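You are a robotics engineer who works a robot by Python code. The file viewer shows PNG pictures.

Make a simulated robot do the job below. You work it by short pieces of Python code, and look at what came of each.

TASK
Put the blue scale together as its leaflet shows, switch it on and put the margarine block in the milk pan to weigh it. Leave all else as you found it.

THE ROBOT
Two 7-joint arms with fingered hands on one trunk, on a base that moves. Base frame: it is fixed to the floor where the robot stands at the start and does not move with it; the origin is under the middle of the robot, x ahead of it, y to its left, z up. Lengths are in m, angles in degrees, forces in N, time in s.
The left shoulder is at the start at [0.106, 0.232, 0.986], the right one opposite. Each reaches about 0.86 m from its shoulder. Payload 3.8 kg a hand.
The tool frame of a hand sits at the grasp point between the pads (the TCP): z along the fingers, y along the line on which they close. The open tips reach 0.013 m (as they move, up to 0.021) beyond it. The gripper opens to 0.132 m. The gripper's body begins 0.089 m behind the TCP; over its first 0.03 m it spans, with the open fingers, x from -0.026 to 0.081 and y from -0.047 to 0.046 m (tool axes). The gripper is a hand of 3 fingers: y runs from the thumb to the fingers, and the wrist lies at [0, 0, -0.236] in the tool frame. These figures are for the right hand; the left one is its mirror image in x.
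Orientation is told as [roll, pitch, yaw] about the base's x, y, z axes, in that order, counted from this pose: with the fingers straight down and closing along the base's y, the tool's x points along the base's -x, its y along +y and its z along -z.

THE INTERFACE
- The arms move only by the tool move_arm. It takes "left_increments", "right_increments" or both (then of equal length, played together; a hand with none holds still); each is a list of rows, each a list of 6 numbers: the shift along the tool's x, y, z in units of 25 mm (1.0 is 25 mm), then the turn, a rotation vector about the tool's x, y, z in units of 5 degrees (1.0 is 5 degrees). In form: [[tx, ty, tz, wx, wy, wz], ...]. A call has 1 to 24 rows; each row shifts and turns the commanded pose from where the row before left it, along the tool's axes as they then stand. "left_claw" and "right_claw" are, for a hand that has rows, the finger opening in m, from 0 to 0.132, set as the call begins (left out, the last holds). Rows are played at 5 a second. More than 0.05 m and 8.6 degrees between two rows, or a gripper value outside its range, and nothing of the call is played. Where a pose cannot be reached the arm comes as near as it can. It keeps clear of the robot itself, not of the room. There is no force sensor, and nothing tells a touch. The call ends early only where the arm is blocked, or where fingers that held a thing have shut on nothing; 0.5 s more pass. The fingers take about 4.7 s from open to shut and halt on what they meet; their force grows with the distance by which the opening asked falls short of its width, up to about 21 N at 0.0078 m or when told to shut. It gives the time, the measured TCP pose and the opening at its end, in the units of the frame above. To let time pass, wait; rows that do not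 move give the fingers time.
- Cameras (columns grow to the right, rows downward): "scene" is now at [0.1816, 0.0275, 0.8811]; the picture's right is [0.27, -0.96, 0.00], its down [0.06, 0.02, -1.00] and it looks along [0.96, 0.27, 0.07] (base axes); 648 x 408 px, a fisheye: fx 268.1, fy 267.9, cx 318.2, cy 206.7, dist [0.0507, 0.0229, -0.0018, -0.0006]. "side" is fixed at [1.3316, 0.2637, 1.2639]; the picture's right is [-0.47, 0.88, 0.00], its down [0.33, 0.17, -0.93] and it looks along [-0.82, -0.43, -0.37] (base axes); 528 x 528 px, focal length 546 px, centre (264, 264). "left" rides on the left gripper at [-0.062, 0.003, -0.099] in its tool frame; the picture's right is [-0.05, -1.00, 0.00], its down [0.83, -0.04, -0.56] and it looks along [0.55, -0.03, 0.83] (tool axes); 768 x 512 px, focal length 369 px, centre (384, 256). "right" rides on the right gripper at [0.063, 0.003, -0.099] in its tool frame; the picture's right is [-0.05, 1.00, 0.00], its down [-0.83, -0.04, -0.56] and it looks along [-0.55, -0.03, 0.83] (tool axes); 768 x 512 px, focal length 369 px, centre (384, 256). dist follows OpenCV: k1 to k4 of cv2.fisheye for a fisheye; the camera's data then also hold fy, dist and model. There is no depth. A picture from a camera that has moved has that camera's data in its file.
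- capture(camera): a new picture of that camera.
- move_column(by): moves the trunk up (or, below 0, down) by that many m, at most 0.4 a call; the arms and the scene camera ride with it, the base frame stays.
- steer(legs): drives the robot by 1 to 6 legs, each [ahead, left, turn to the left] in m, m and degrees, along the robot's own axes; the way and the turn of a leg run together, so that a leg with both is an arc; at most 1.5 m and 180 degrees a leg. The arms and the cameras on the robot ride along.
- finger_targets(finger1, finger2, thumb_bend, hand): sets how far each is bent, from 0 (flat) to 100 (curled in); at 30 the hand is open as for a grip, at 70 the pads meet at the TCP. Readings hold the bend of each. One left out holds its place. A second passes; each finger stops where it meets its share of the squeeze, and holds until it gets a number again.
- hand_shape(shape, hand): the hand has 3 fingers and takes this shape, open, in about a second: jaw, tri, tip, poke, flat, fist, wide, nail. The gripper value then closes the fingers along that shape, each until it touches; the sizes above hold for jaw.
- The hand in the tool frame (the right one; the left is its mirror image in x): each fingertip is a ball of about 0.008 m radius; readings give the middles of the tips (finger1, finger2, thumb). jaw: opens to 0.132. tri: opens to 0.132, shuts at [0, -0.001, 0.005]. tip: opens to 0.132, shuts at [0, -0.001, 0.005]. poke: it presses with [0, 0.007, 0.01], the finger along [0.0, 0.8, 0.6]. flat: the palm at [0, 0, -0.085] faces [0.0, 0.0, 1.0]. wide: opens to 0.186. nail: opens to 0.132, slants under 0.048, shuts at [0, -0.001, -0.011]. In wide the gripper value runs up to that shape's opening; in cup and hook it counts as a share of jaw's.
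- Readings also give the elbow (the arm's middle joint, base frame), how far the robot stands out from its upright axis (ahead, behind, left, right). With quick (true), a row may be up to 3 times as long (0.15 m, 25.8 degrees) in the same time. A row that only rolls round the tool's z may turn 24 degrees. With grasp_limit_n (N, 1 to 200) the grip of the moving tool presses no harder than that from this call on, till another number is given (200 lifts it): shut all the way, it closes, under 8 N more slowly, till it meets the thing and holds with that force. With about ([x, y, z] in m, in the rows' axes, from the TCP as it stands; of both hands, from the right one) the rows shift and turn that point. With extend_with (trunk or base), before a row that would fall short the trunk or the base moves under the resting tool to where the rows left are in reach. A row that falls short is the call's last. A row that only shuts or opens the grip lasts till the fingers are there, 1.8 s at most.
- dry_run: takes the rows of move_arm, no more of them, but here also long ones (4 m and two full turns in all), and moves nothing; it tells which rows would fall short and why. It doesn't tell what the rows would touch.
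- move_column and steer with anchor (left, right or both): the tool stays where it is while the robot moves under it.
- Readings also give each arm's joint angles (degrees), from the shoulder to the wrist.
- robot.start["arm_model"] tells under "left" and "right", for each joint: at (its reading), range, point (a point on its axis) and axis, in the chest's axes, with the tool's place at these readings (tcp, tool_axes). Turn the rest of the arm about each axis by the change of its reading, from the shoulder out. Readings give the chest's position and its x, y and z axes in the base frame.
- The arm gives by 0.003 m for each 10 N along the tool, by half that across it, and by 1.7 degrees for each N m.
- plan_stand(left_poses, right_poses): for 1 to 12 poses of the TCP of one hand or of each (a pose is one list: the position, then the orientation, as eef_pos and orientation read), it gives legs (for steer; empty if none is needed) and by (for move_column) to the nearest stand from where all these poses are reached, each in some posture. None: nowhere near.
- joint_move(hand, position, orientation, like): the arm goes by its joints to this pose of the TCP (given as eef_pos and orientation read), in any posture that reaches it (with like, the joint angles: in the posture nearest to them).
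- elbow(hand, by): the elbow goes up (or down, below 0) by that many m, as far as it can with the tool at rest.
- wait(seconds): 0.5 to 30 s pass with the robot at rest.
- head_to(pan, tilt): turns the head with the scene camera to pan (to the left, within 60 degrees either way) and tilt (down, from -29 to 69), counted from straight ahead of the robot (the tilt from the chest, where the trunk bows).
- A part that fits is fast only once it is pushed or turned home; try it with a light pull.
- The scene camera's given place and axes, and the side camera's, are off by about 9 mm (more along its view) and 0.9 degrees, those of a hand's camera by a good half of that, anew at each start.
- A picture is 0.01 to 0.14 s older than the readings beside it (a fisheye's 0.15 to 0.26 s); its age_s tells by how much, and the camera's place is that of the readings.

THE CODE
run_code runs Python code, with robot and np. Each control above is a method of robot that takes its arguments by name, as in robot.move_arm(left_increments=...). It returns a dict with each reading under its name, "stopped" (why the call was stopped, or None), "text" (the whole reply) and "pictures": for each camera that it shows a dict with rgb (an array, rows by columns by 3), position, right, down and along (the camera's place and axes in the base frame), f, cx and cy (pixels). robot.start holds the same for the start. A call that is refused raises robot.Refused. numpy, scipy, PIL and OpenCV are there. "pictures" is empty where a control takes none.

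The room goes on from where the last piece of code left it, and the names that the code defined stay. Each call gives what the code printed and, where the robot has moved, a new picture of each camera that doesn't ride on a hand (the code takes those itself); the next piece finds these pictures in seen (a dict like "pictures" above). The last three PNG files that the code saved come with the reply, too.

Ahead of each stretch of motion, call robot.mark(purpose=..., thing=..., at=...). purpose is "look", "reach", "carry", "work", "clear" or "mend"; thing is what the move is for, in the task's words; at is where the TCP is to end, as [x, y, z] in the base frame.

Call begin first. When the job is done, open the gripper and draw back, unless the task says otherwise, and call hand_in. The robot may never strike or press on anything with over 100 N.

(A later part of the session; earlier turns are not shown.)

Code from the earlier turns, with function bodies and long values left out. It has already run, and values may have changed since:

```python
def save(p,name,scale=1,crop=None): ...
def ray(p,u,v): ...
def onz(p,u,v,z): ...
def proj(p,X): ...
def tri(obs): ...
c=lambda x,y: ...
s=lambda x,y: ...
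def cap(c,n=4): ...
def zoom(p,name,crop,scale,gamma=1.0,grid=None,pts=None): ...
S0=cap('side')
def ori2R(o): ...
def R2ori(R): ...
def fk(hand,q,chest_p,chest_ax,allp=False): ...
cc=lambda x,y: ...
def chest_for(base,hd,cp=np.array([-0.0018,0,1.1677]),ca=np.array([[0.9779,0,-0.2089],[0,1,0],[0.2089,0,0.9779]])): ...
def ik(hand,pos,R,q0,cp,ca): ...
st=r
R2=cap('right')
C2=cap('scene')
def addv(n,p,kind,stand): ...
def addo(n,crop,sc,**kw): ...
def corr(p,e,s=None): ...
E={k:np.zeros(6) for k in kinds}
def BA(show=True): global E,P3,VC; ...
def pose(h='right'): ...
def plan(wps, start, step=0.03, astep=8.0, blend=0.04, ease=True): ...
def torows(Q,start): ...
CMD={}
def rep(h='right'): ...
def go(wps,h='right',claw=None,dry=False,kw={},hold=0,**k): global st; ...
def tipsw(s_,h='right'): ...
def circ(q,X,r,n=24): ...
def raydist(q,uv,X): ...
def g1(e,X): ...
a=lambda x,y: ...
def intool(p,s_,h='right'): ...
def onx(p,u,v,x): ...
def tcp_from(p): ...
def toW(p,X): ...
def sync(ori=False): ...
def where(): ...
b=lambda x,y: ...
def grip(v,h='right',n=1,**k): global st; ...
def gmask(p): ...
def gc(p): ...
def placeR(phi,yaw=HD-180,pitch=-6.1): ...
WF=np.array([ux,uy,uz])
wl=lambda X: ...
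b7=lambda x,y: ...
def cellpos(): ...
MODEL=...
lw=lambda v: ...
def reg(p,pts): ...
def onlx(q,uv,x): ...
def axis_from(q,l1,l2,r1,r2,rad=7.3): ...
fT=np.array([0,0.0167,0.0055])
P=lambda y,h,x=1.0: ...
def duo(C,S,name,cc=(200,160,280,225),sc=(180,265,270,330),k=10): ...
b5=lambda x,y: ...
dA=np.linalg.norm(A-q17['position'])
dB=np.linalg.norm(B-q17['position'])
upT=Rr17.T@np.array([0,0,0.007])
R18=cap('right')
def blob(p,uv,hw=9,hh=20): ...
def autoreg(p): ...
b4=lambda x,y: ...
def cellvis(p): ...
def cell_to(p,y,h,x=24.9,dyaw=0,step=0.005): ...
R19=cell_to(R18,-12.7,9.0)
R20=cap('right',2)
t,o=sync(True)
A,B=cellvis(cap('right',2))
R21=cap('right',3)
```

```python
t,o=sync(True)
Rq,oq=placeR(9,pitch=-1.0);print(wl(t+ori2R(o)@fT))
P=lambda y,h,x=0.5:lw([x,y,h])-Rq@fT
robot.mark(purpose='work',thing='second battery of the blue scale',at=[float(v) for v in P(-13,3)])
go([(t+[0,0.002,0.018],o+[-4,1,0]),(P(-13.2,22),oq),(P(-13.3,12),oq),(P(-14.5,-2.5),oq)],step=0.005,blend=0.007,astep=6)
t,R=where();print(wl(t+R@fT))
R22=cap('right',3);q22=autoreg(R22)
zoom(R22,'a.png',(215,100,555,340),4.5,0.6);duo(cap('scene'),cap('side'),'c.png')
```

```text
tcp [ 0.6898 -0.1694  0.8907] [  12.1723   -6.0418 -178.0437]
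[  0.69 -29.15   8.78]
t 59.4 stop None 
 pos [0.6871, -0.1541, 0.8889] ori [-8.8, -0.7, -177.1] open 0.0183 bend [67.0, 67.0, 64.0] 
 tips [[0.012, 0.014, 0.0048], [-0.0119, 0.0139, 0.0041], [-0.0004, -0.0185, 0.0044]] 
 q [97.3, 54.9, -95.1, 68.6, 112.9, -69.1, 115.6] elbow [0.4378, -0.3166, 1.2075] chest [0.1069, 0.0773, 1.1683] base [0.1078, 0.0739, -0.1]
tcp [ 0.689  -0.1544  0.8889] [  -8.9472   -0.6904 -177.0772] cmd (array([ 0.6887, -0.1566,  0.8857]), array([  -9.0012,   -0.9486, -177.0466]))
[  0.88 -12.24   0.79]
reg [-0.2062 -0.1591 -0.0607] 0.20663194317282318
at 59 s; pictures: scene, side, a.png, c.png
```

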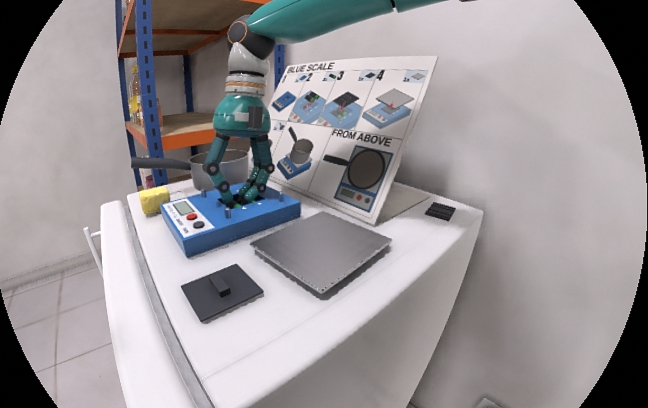

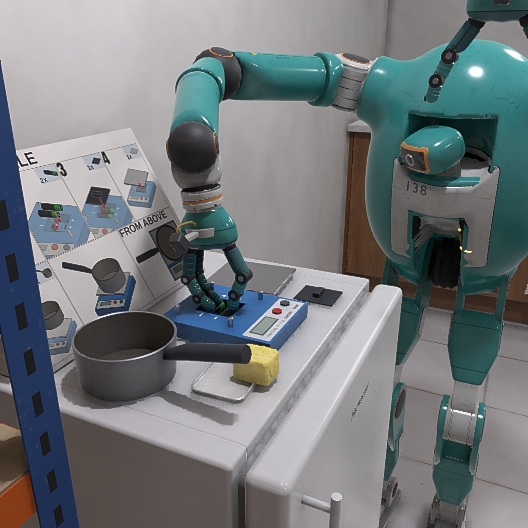

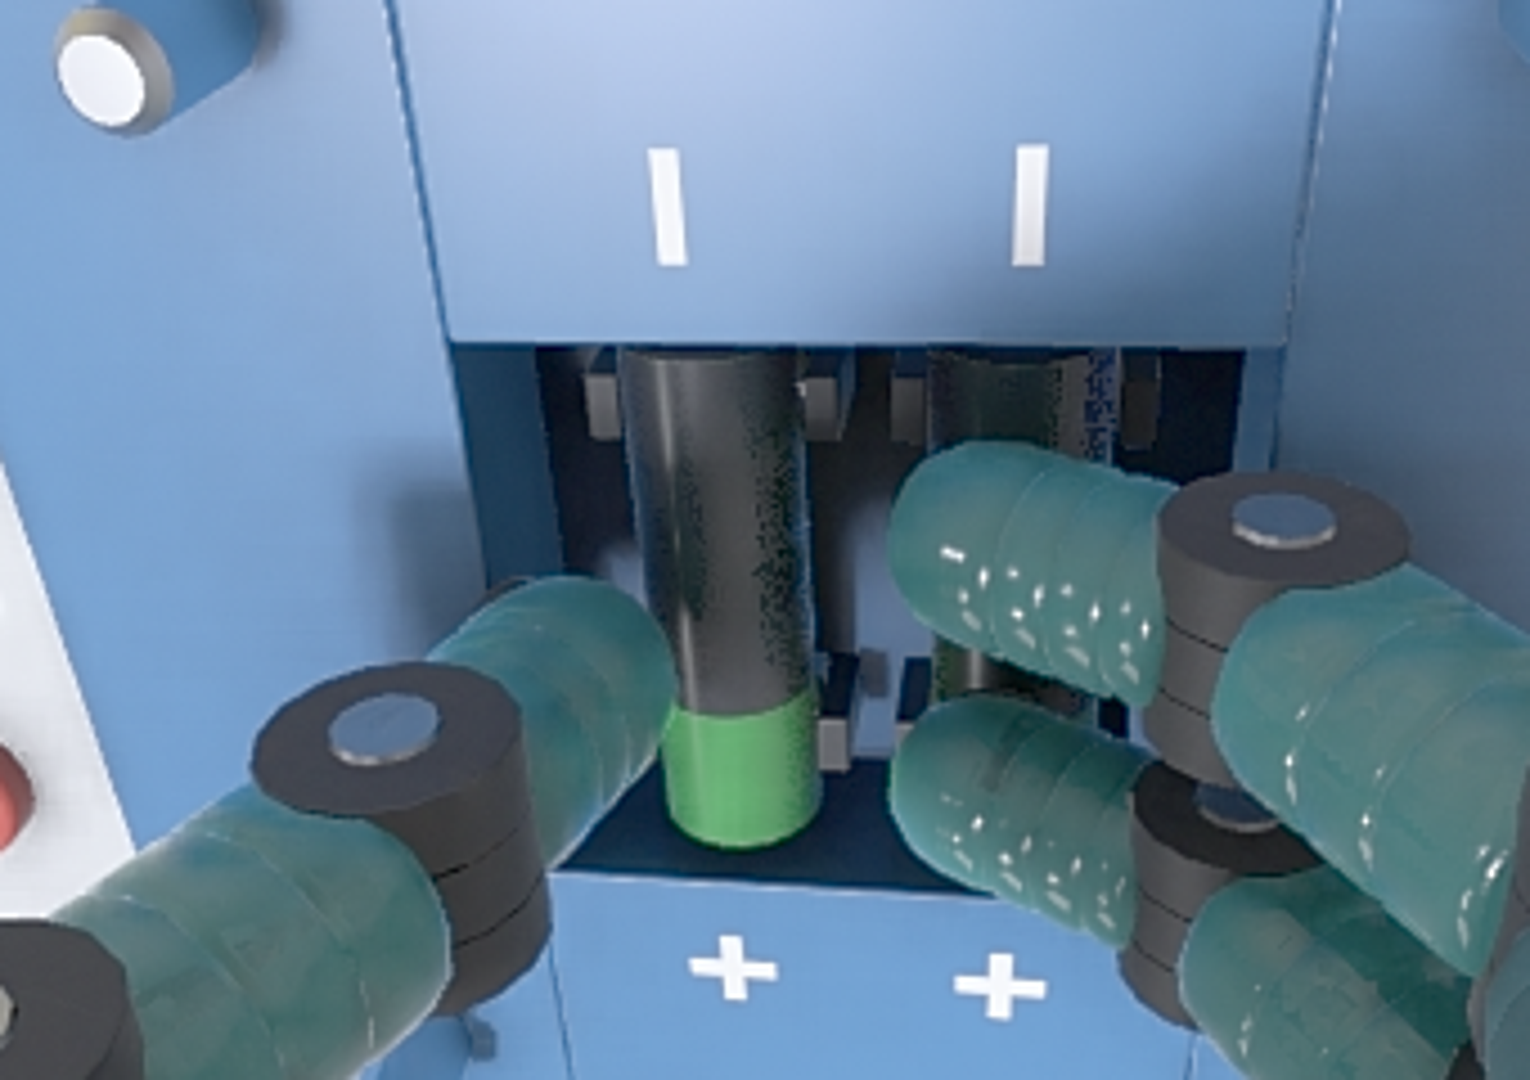

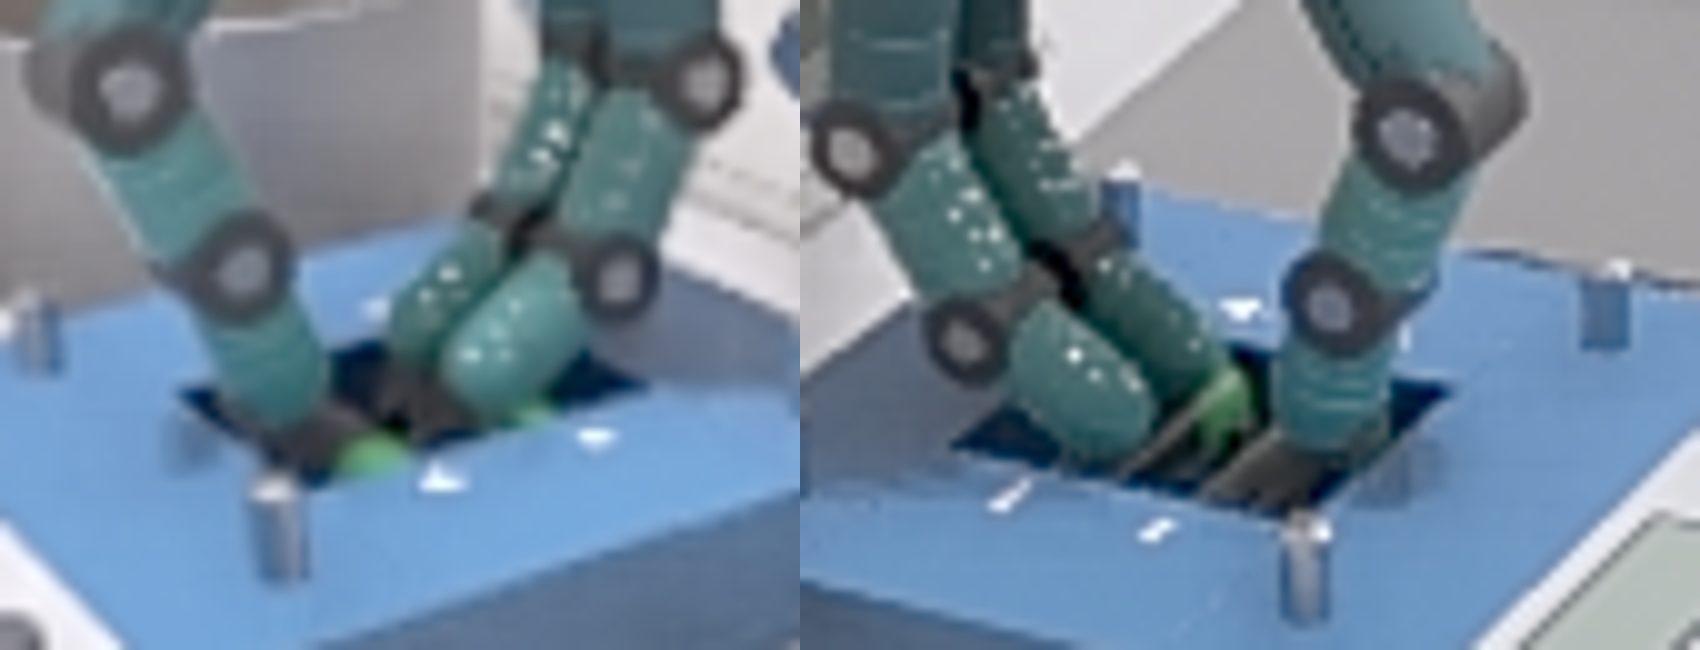

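```python
print(onlx(q22,b4(705,359),24.4),onlx(q22,b4(1015,361),24.4))
zoom(R2,'a.png',(435,100,535,195),12,0.5)
zoom(C2,'b.png',(175,255,275,330),12,0.5)
zoom(S0,'c.png',(290,278,350,313),16,0.5)
```

```text
[24.4    11.3449 -1.9971] [ 24.4    -12.0126  -2.3532]
at 59 s; pictures: a.png, b.png, c.png
```

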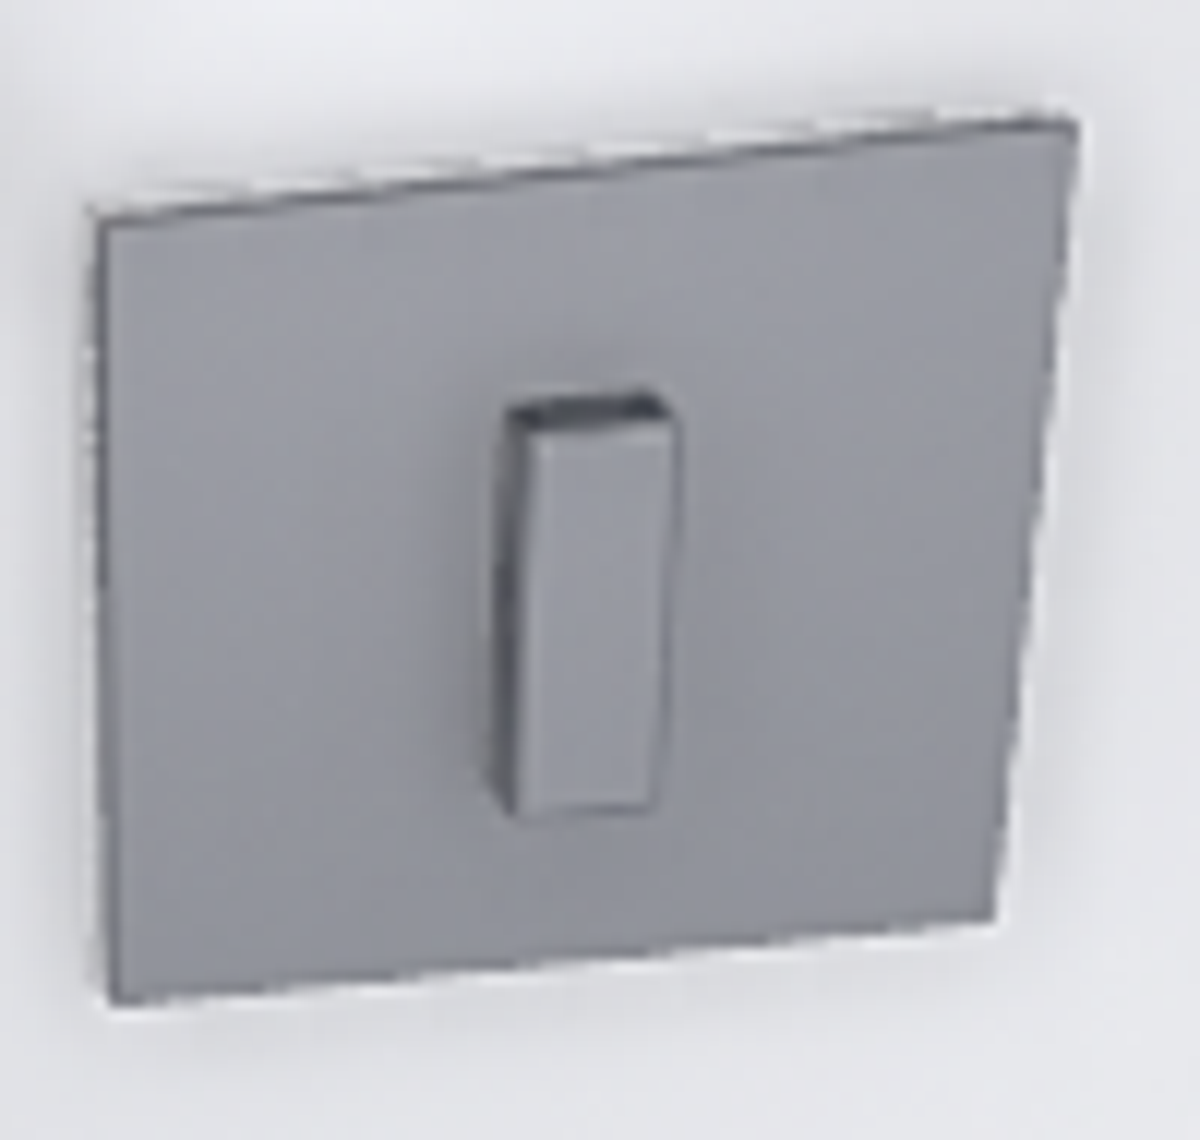

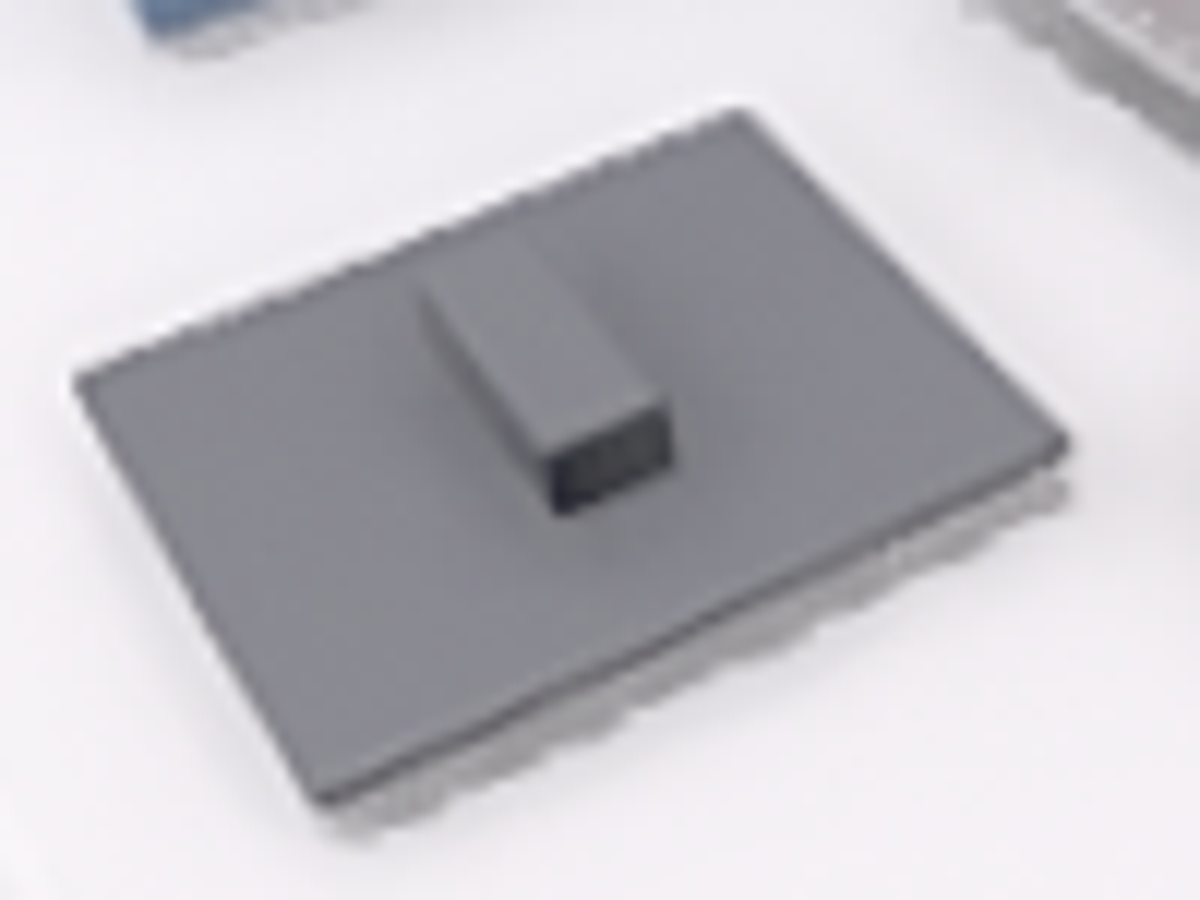

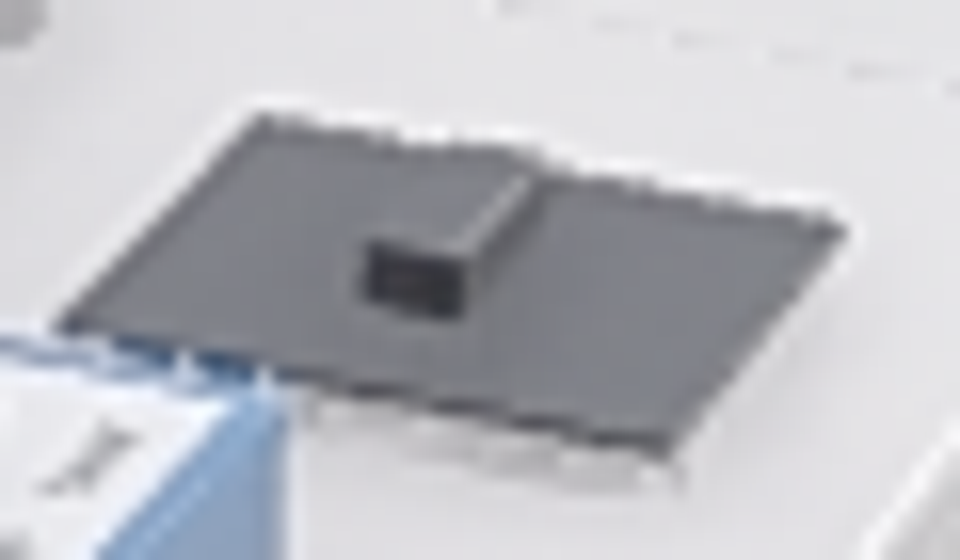

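```python
r2=lambda x,y:(VC['R2'],435+x/12,100+y/12);c2_=lambda x,y:(VC['C2'],175+x/12,255+y/12);s2=lambda x,y:(VC['S'],290+x/16,278+y/16)
for n,ob in [('top1',[r2(530,432),c2_(668,400)]),('top2',[r2(678,420),c2_(546,458)]),('bot1',[r2(505,402),c2_(675,463)]),('bot2',[r2(655,390),c2_(555,520)]),('top3',[r2(516,818),s2(365,240)]),('top4',[r2(655,806),s2(467,256),c2_(418,275)]),
  ('c1',[r2(107,224),c2_(1070,432)]),('c2',[r2(1080,128),c2_(318,792)]),('c3',[r2(114,1007),c2_(742,103)]),('c4',[r2(996,918),c2_(70,378)])]:
    print(n,*tri(ob))
t,o=sync(True)
oc=(0,0,-177.0)
w=[(t+[0,0,0.025],o),((0.64,-0.13,0.935),(-4,0,-177)),((0.545,-0.065,0.935),oc),((0.5300,-0.0574,0.900),oc)]
go(w,dry=True,blend=0.03)
print(ik('right',np.array([0.53,-0.057,0.868]),ori2R(oc),np.array(st['right_joint angles']),np.array(st['chest position']),st['chest axes']))
```

```text
top1 [ 0.5148 -0.0635  0.865 ] [0.0001 0.0001]
top2 [ 0.515  -0.0525  0.8639] [0. 0.]
bot1 [ 0.515  -0.0634  0.8578] [0.0003 0.0003]
bot2 [ 0.515  -0.0523  0.8571] [0.0003 0.0003]
top3 [ 0.5444 -0.0619  0.8643] [0.0002 0.0002]
top4 [ 0.5436 -0.0513  0.8644] [0.0004 0.0006 0.0005]
c1 [ 0.5008 -0.0932  0.8566] [0.0001 0.0001]
c2 [ 0.4979 -0.0243  0.8564] [0.0003 0.0003]
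c3 [ 0.5615 -0.0905  0.8563] [0.0001 0.0001]
c4 [ 0.558  -0.0211  0.856 ] [0. 0.]
tcp [ 0.689  -0.1544  0.8889] [  -8.9472   -0.6904 -177.0772]
9 rows
every row is in reach
right fingertips at the last pose, as now bent (base frame): [[0.542, -0.072, 0.891], [0.518, -0.073, 0.891], [0.528, -0.039, 0.89]]
(array([101.8458,  55.4407, -98.9047, 111.1092,  91.4973, -65.4678, 162.3404]), np.float64(0.013320254803692), array([ 0.4326, -0.3118,  1.2272]))
at 59 s; pictures: scene, side
```

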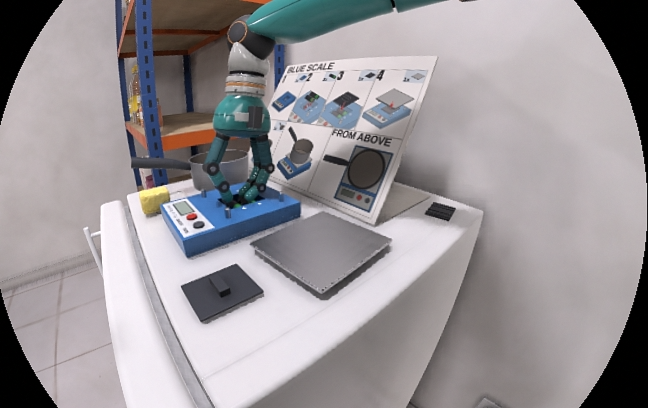

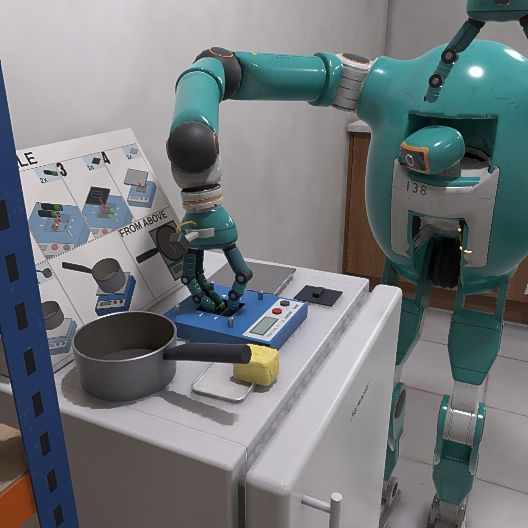

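```python
CMD['right']=(np.array([0.6887,-0.1566,0.8857]),np.array([-9.0012,-0.9486,-177.0466]))
robot.mark(purpose='reach',thing='battery cover of the blue scale',at=[0.5296,-0.0573,0.8686])
w=[(t+[0,0,0.028],o),((0.64,-0.13,0.935),(-4,0,-177)),((0.545,-0.065,0.93),oc),((0.5296,-0.0573,0.892),oc)]
go(w,blend=0.03,claw=0.024);where()
R23=cap('right',3);zoom(R23,'a.png',(215,80,555,340),4.5,0.6);duo(cap('scene'),cap('side'),'c.png')
```

```text
t 61.7 stop None 
 pos [0.5285, -0.0558, 0.8891] ori [-0.4, 0.4, -177.1] open 0.023 bend [62.0, 62.0, 63.0] 
 tips [[0.0119, 0.021, 0.0051], [-0.0123, 0.0198, 0.0054], [0.0001, -0.0217, 0.0049]] 
 q [107.5, 56.6, -102.6, 112.7, 95.3, -63.3, 162.1] elbow [0.4299, -0.3111, 1.2558] chest [0.1079, 0.0784, 1.1696] base [0.1078, 0.0739, -0.1]
tcp [ 0.5299 -0.0562  0.8905] [  -0.4171    0.2723 -177.0584] cmd (array([ 0.5296, -0.0573,  0.892 ]), array([   0.,    0., -177.]))
at 62 s; pictures: scene, side, a.png, c.png
```

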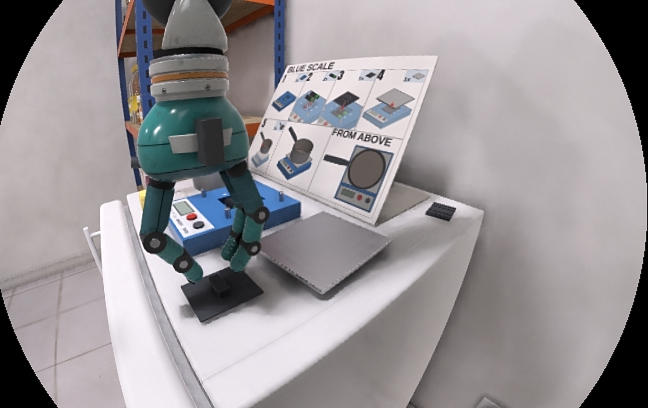

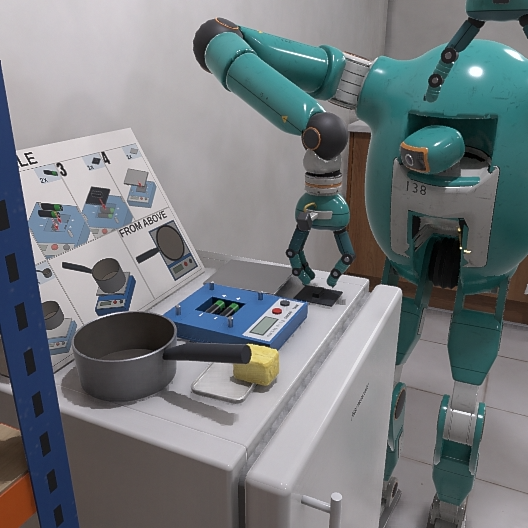

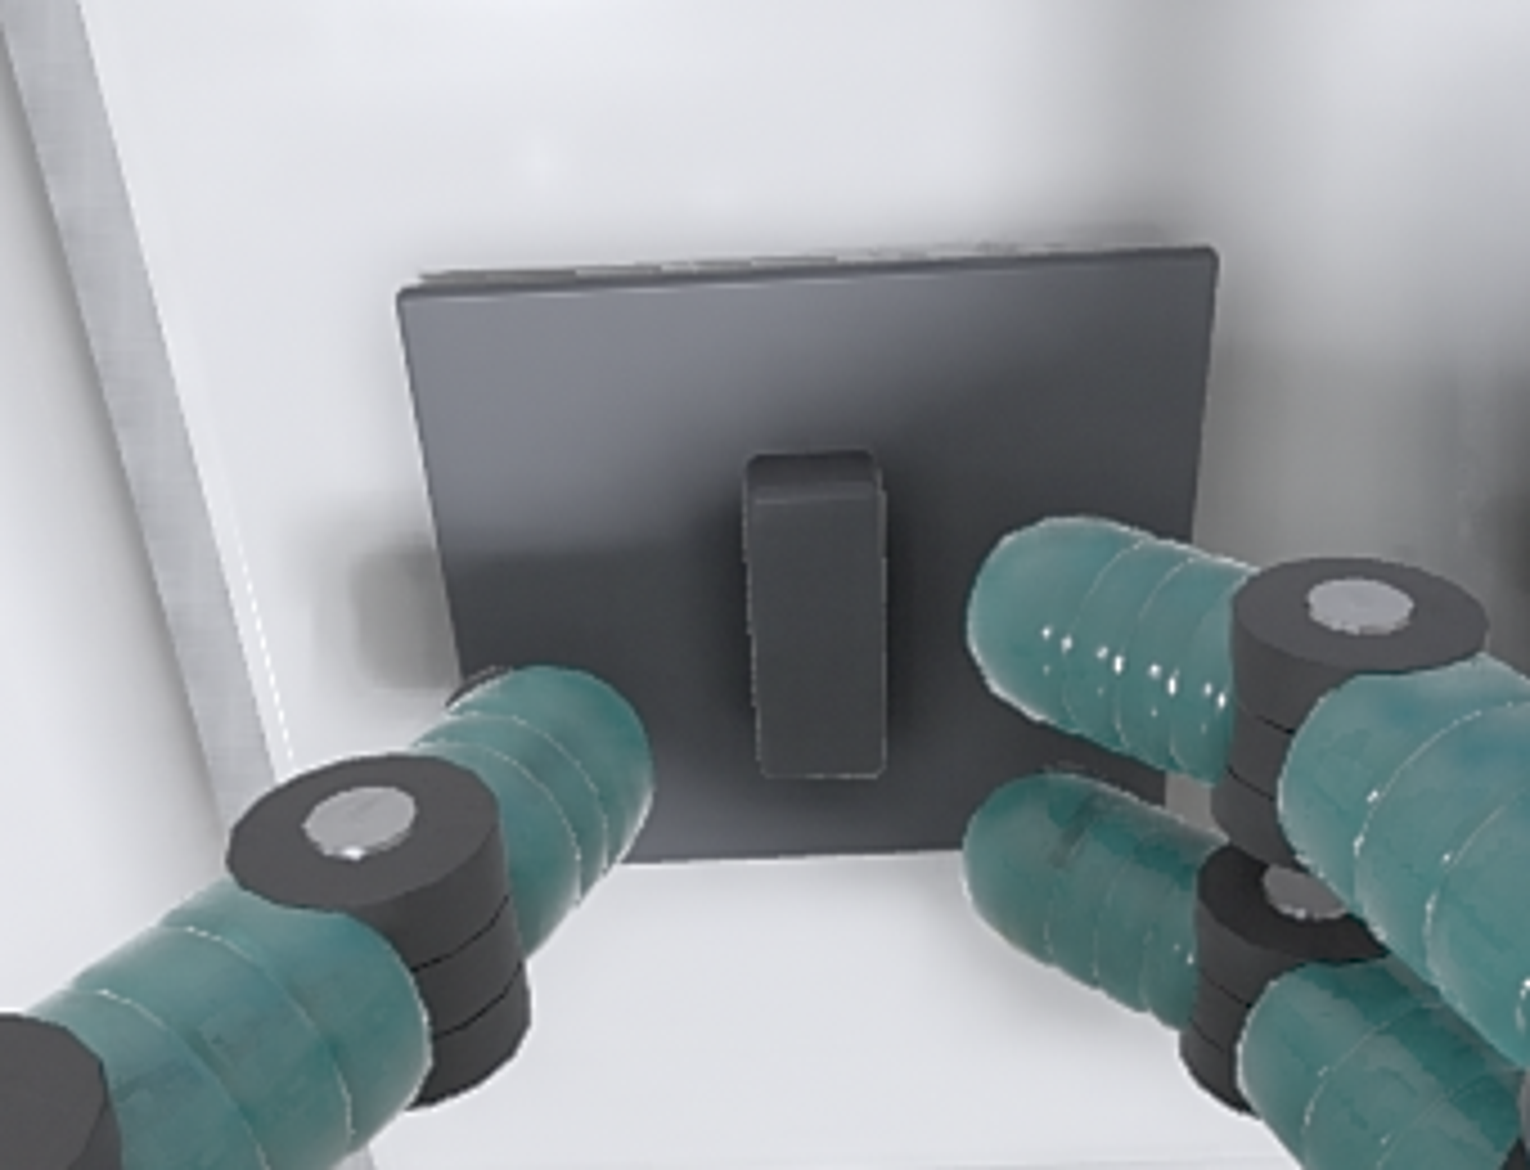

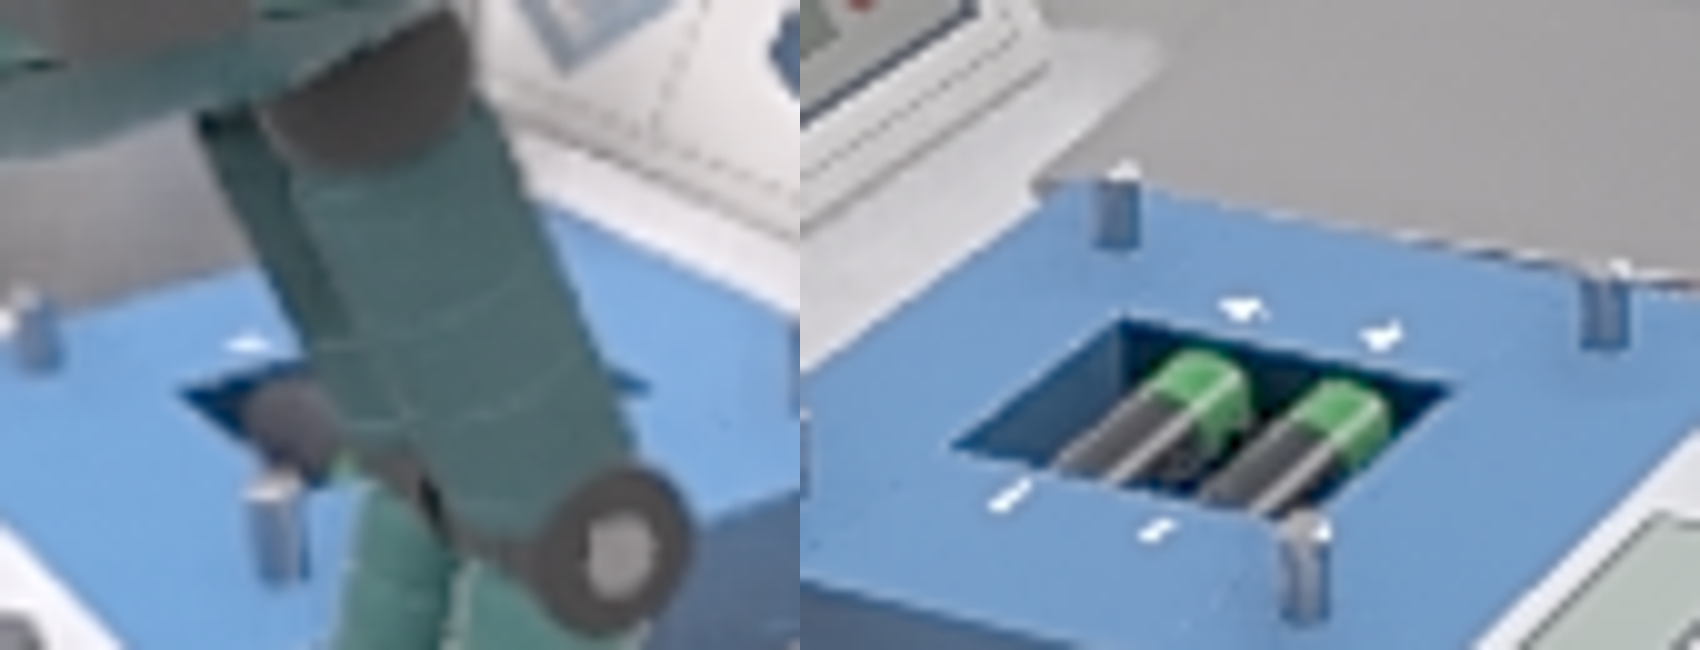

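```python
b3=lambda x,y:(215+x/4.5,80+y/4.5)
q=corr(R23,E['right'])
Ca,Cb=onz(q,*b3(398,303),0.8564),onz(q,*b3(1219,262),0.8564);print(Ca,Cb,np.linalg.norm(Ca-Cb),np.degrees(np.arctan2(-(Ca-Cb)[0],(Ca-Cb)[1])),onz(q,*b3(820,855),0.8564))
Ra,Rb=onz(q,*b3(816,497),0.8644),onz(q,*b3(822,777),0.8644);print(Ra,Rb,(Ra+Rb)/2)
t,o=sync(True)
rc=(Ra+Rb)/2;tg=np.array([rc[0],rc[1]-0.0005,0.8684])
go([(tg+[0,0,0.012],oc),(tg,oc)],step=0.009,blend=0.006);t,R=where()
if abs(t[2]-0.8684)<0.0012 and abs(t[0]-tg[0])<0.002:
    grip(0.0,grasp_limit_n=7);where()
R24=cap('right',3);zoom(R24,'a.png',(215,80,555,340),4.5,0.6);duo(cap('scene'),cap('side'),'c.png',cc=(175,245,275,330),sc=(285,260,355,315),k=9)
```

```text
[ 0.5577 -0.0215  0.8564] [ 0.5609 -0.0917  0.8564] 0.070278161618653 2.6316683740319347 [ 0.4989 -0.0588  0.8564]
[ 0.5431 -0.0576  0.8644] [ 0.514  -0.0586  0.8644] [ 0.5285 -0.0581  0.8644]
tcp [ 0.5299 -0.0562  0.8905] [  -0.4171    0.2723 -177.0584]
t 63.0 stop None 
 pos [0.5278, -0.0588, 0.8698] ori [-0.3, 0.0, -177.1] open 0.0238 bend [62.0, 63.0, 63.0] 
 tips [[0.0119, 0.021, 0.0051], [-0.0123, 0.0198, 0.0054], [0.0006, -0.0208, 0.0045]] 
 q [105.4, 55.4, -103.4, 111.9, 93.3, -62.2, 162.5] elbow [0.4333, -0.3085, 1.2419] chest [0.1074, 0.0783, 1.1697] base [0.1078, 0.0739, -0.1]
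tcp [ 0.5287 -0.0582  0.8711] [  -0.2592   -0.0383 -177.0747] cmd (array([ 0.5285, -0.0586,  0.8684]), array([   0.,    0., -177.]))
at 63 s; pictures: scene, side, a.png, c.png
```

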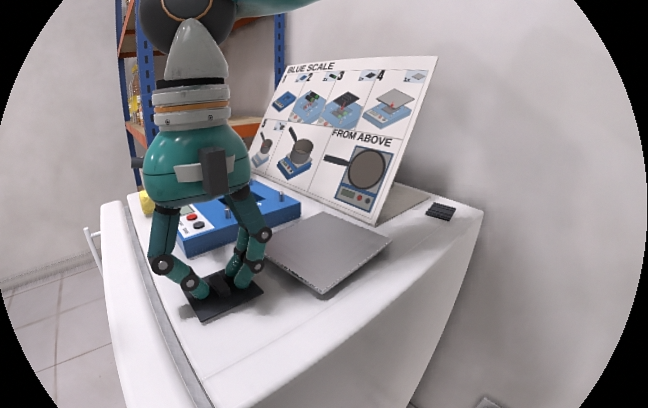

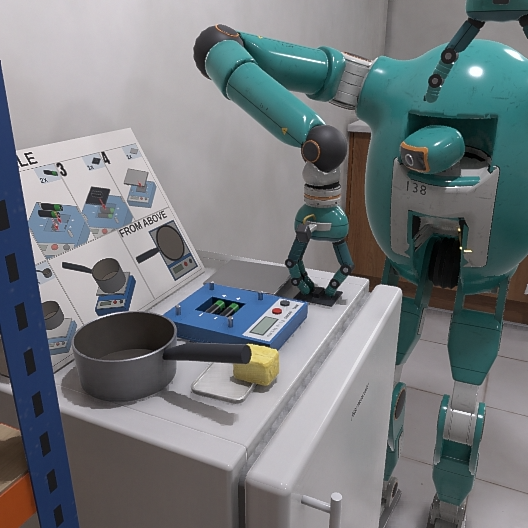

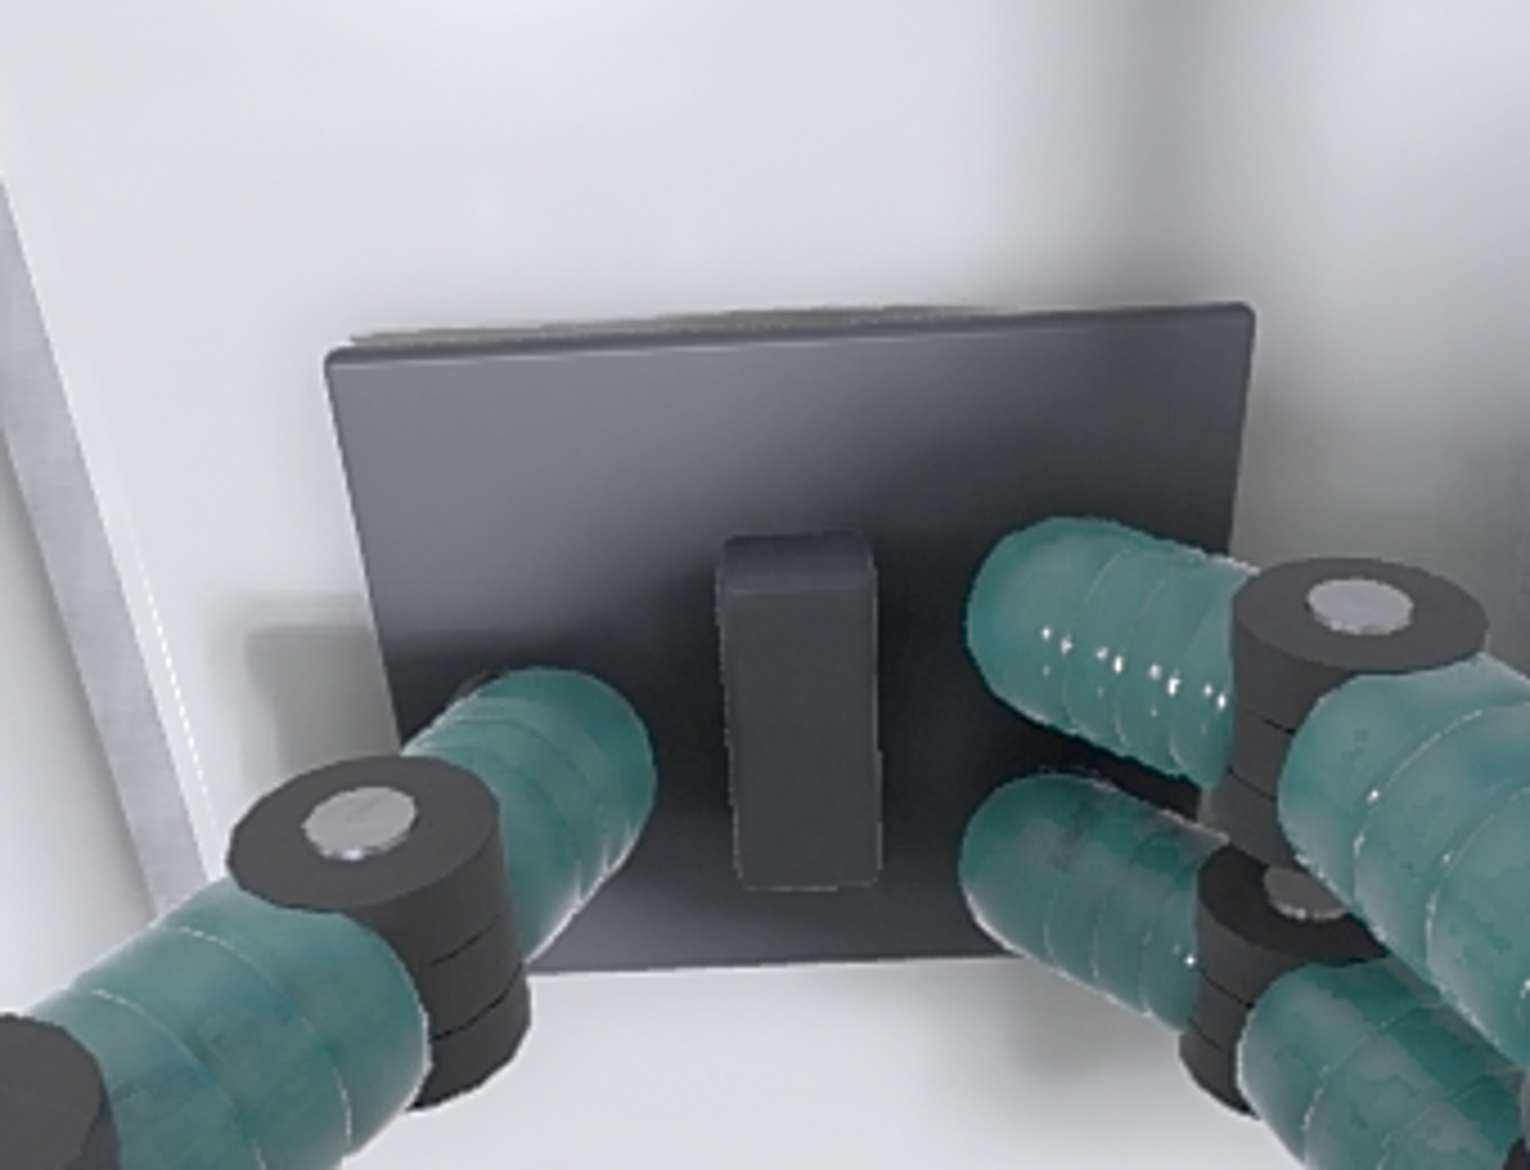

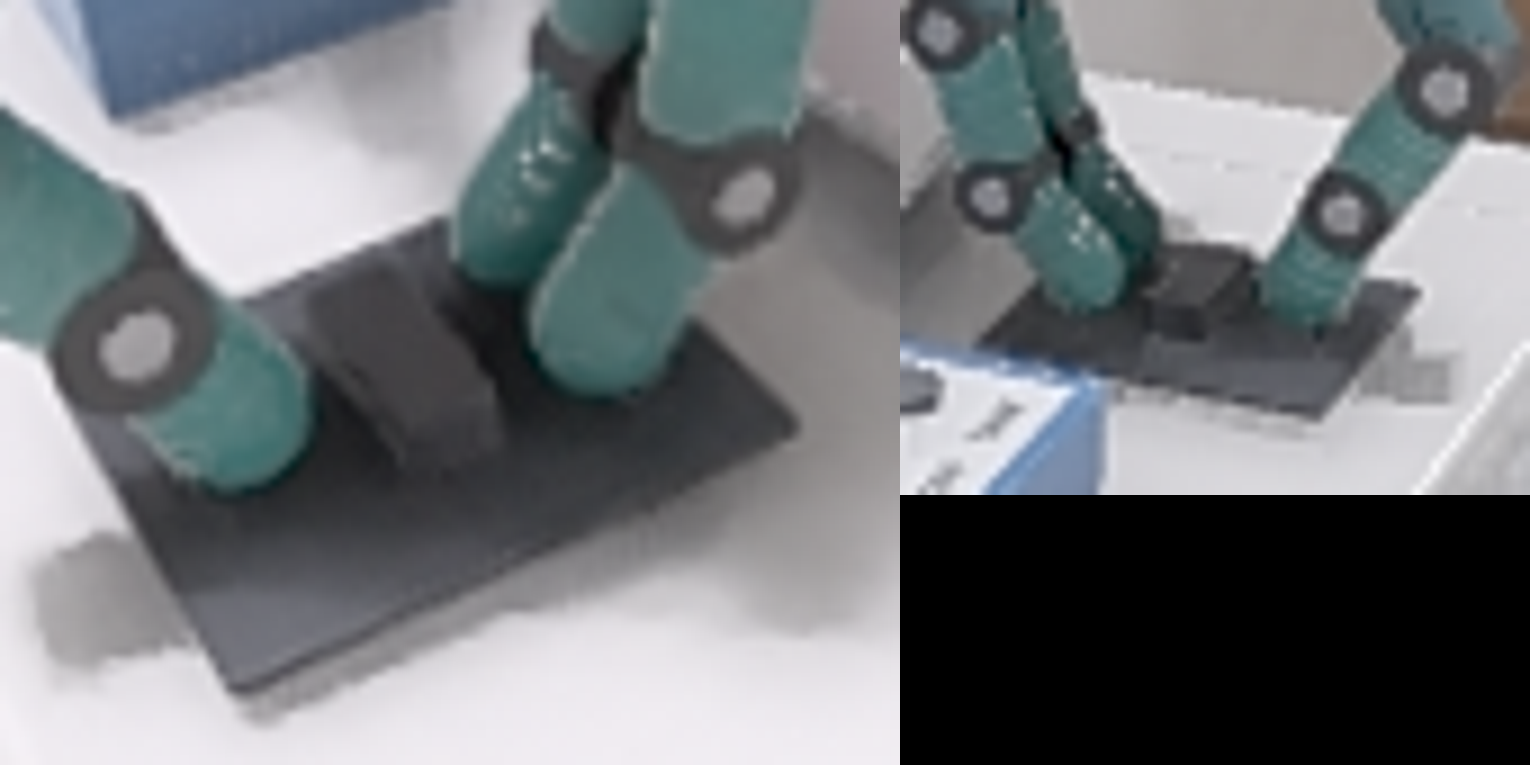

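```python
q=corr(R24,E['right'])
Ca2,Cb2=onz(q,*b3(325,369),0.8564),onz(q,*b3(1256,320),0.8564);wd=np.linalg.norm(Ca2-Cb2);print(Ca2,Cb2,wd)
for W_ in (0.0697,0.07028): print('true tcp z',0.8711-(q['position'][2]-0.8564)*(1-W_/wd))
print(onz(q,*b3(797,591),0.8644),onz(q,*b3(810,888),0.8644))
```

```text
[ 0.5576 -0.0219  0.8564] [ 0.561  -0.092   0.8564] 0.0702063896701843
true tcp z 0.8702149651527112
true tcp z 0.8712286513348181
[ 0.5427 -0.0577  0.8644] [ 0.514  -0.059   0.8644]
at 63 s; pictures: none, as the robot has not moved
```

```python
t,o=sync(True)
go([(t+[0,0,-0.0016],o)],ease=False,claw=0.0,kw=dict(grasp_limit_n=7),hold=5);where()
R25=cap('right',3);zoom(R25,'a.png',(215,80,555,340),4.5,0.6);duo(cap('scene'),cap('side'),'c.png',cc=(175,245,275,330),sc=(285,260,355,315),k=9)
```

```text
tcp [ 0.5287 -0.0582  0.8711] [  -0.2592   -0.0383 -177.0747]
t 64.5 stop None 
 pos [0.5276, -0.0558, 0.87] ori [0.0, 0.1, -177.0] open 0.0091 bend [66.0, 66.0, 69.0] 
 tips [[0.011, 0.0146, 0.0053], [-0.0123, 0.0157, 0.0058], [-0.0006, -0.0101, 0.0041]] 
 q [105.5, 55.1, -103.3, 111.9, 93.1, -62.4, 162.7] elbow [0.4352, -0.3072, 1.2457] chest [0.1077, 0.0785, 1.1696] base [0.1078, 0.0739, -0.1]
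tcp [ 0.5286 -0.0571  0.8705] [   0.04      0.0161 -176.97  ] cmd (array([ 0.5287, -0.0582,  0.8695]), array([  -0.2592,   -0.0383, -177.0747]))
at 65 s; pictures: scene, side, a.png, c.png
```

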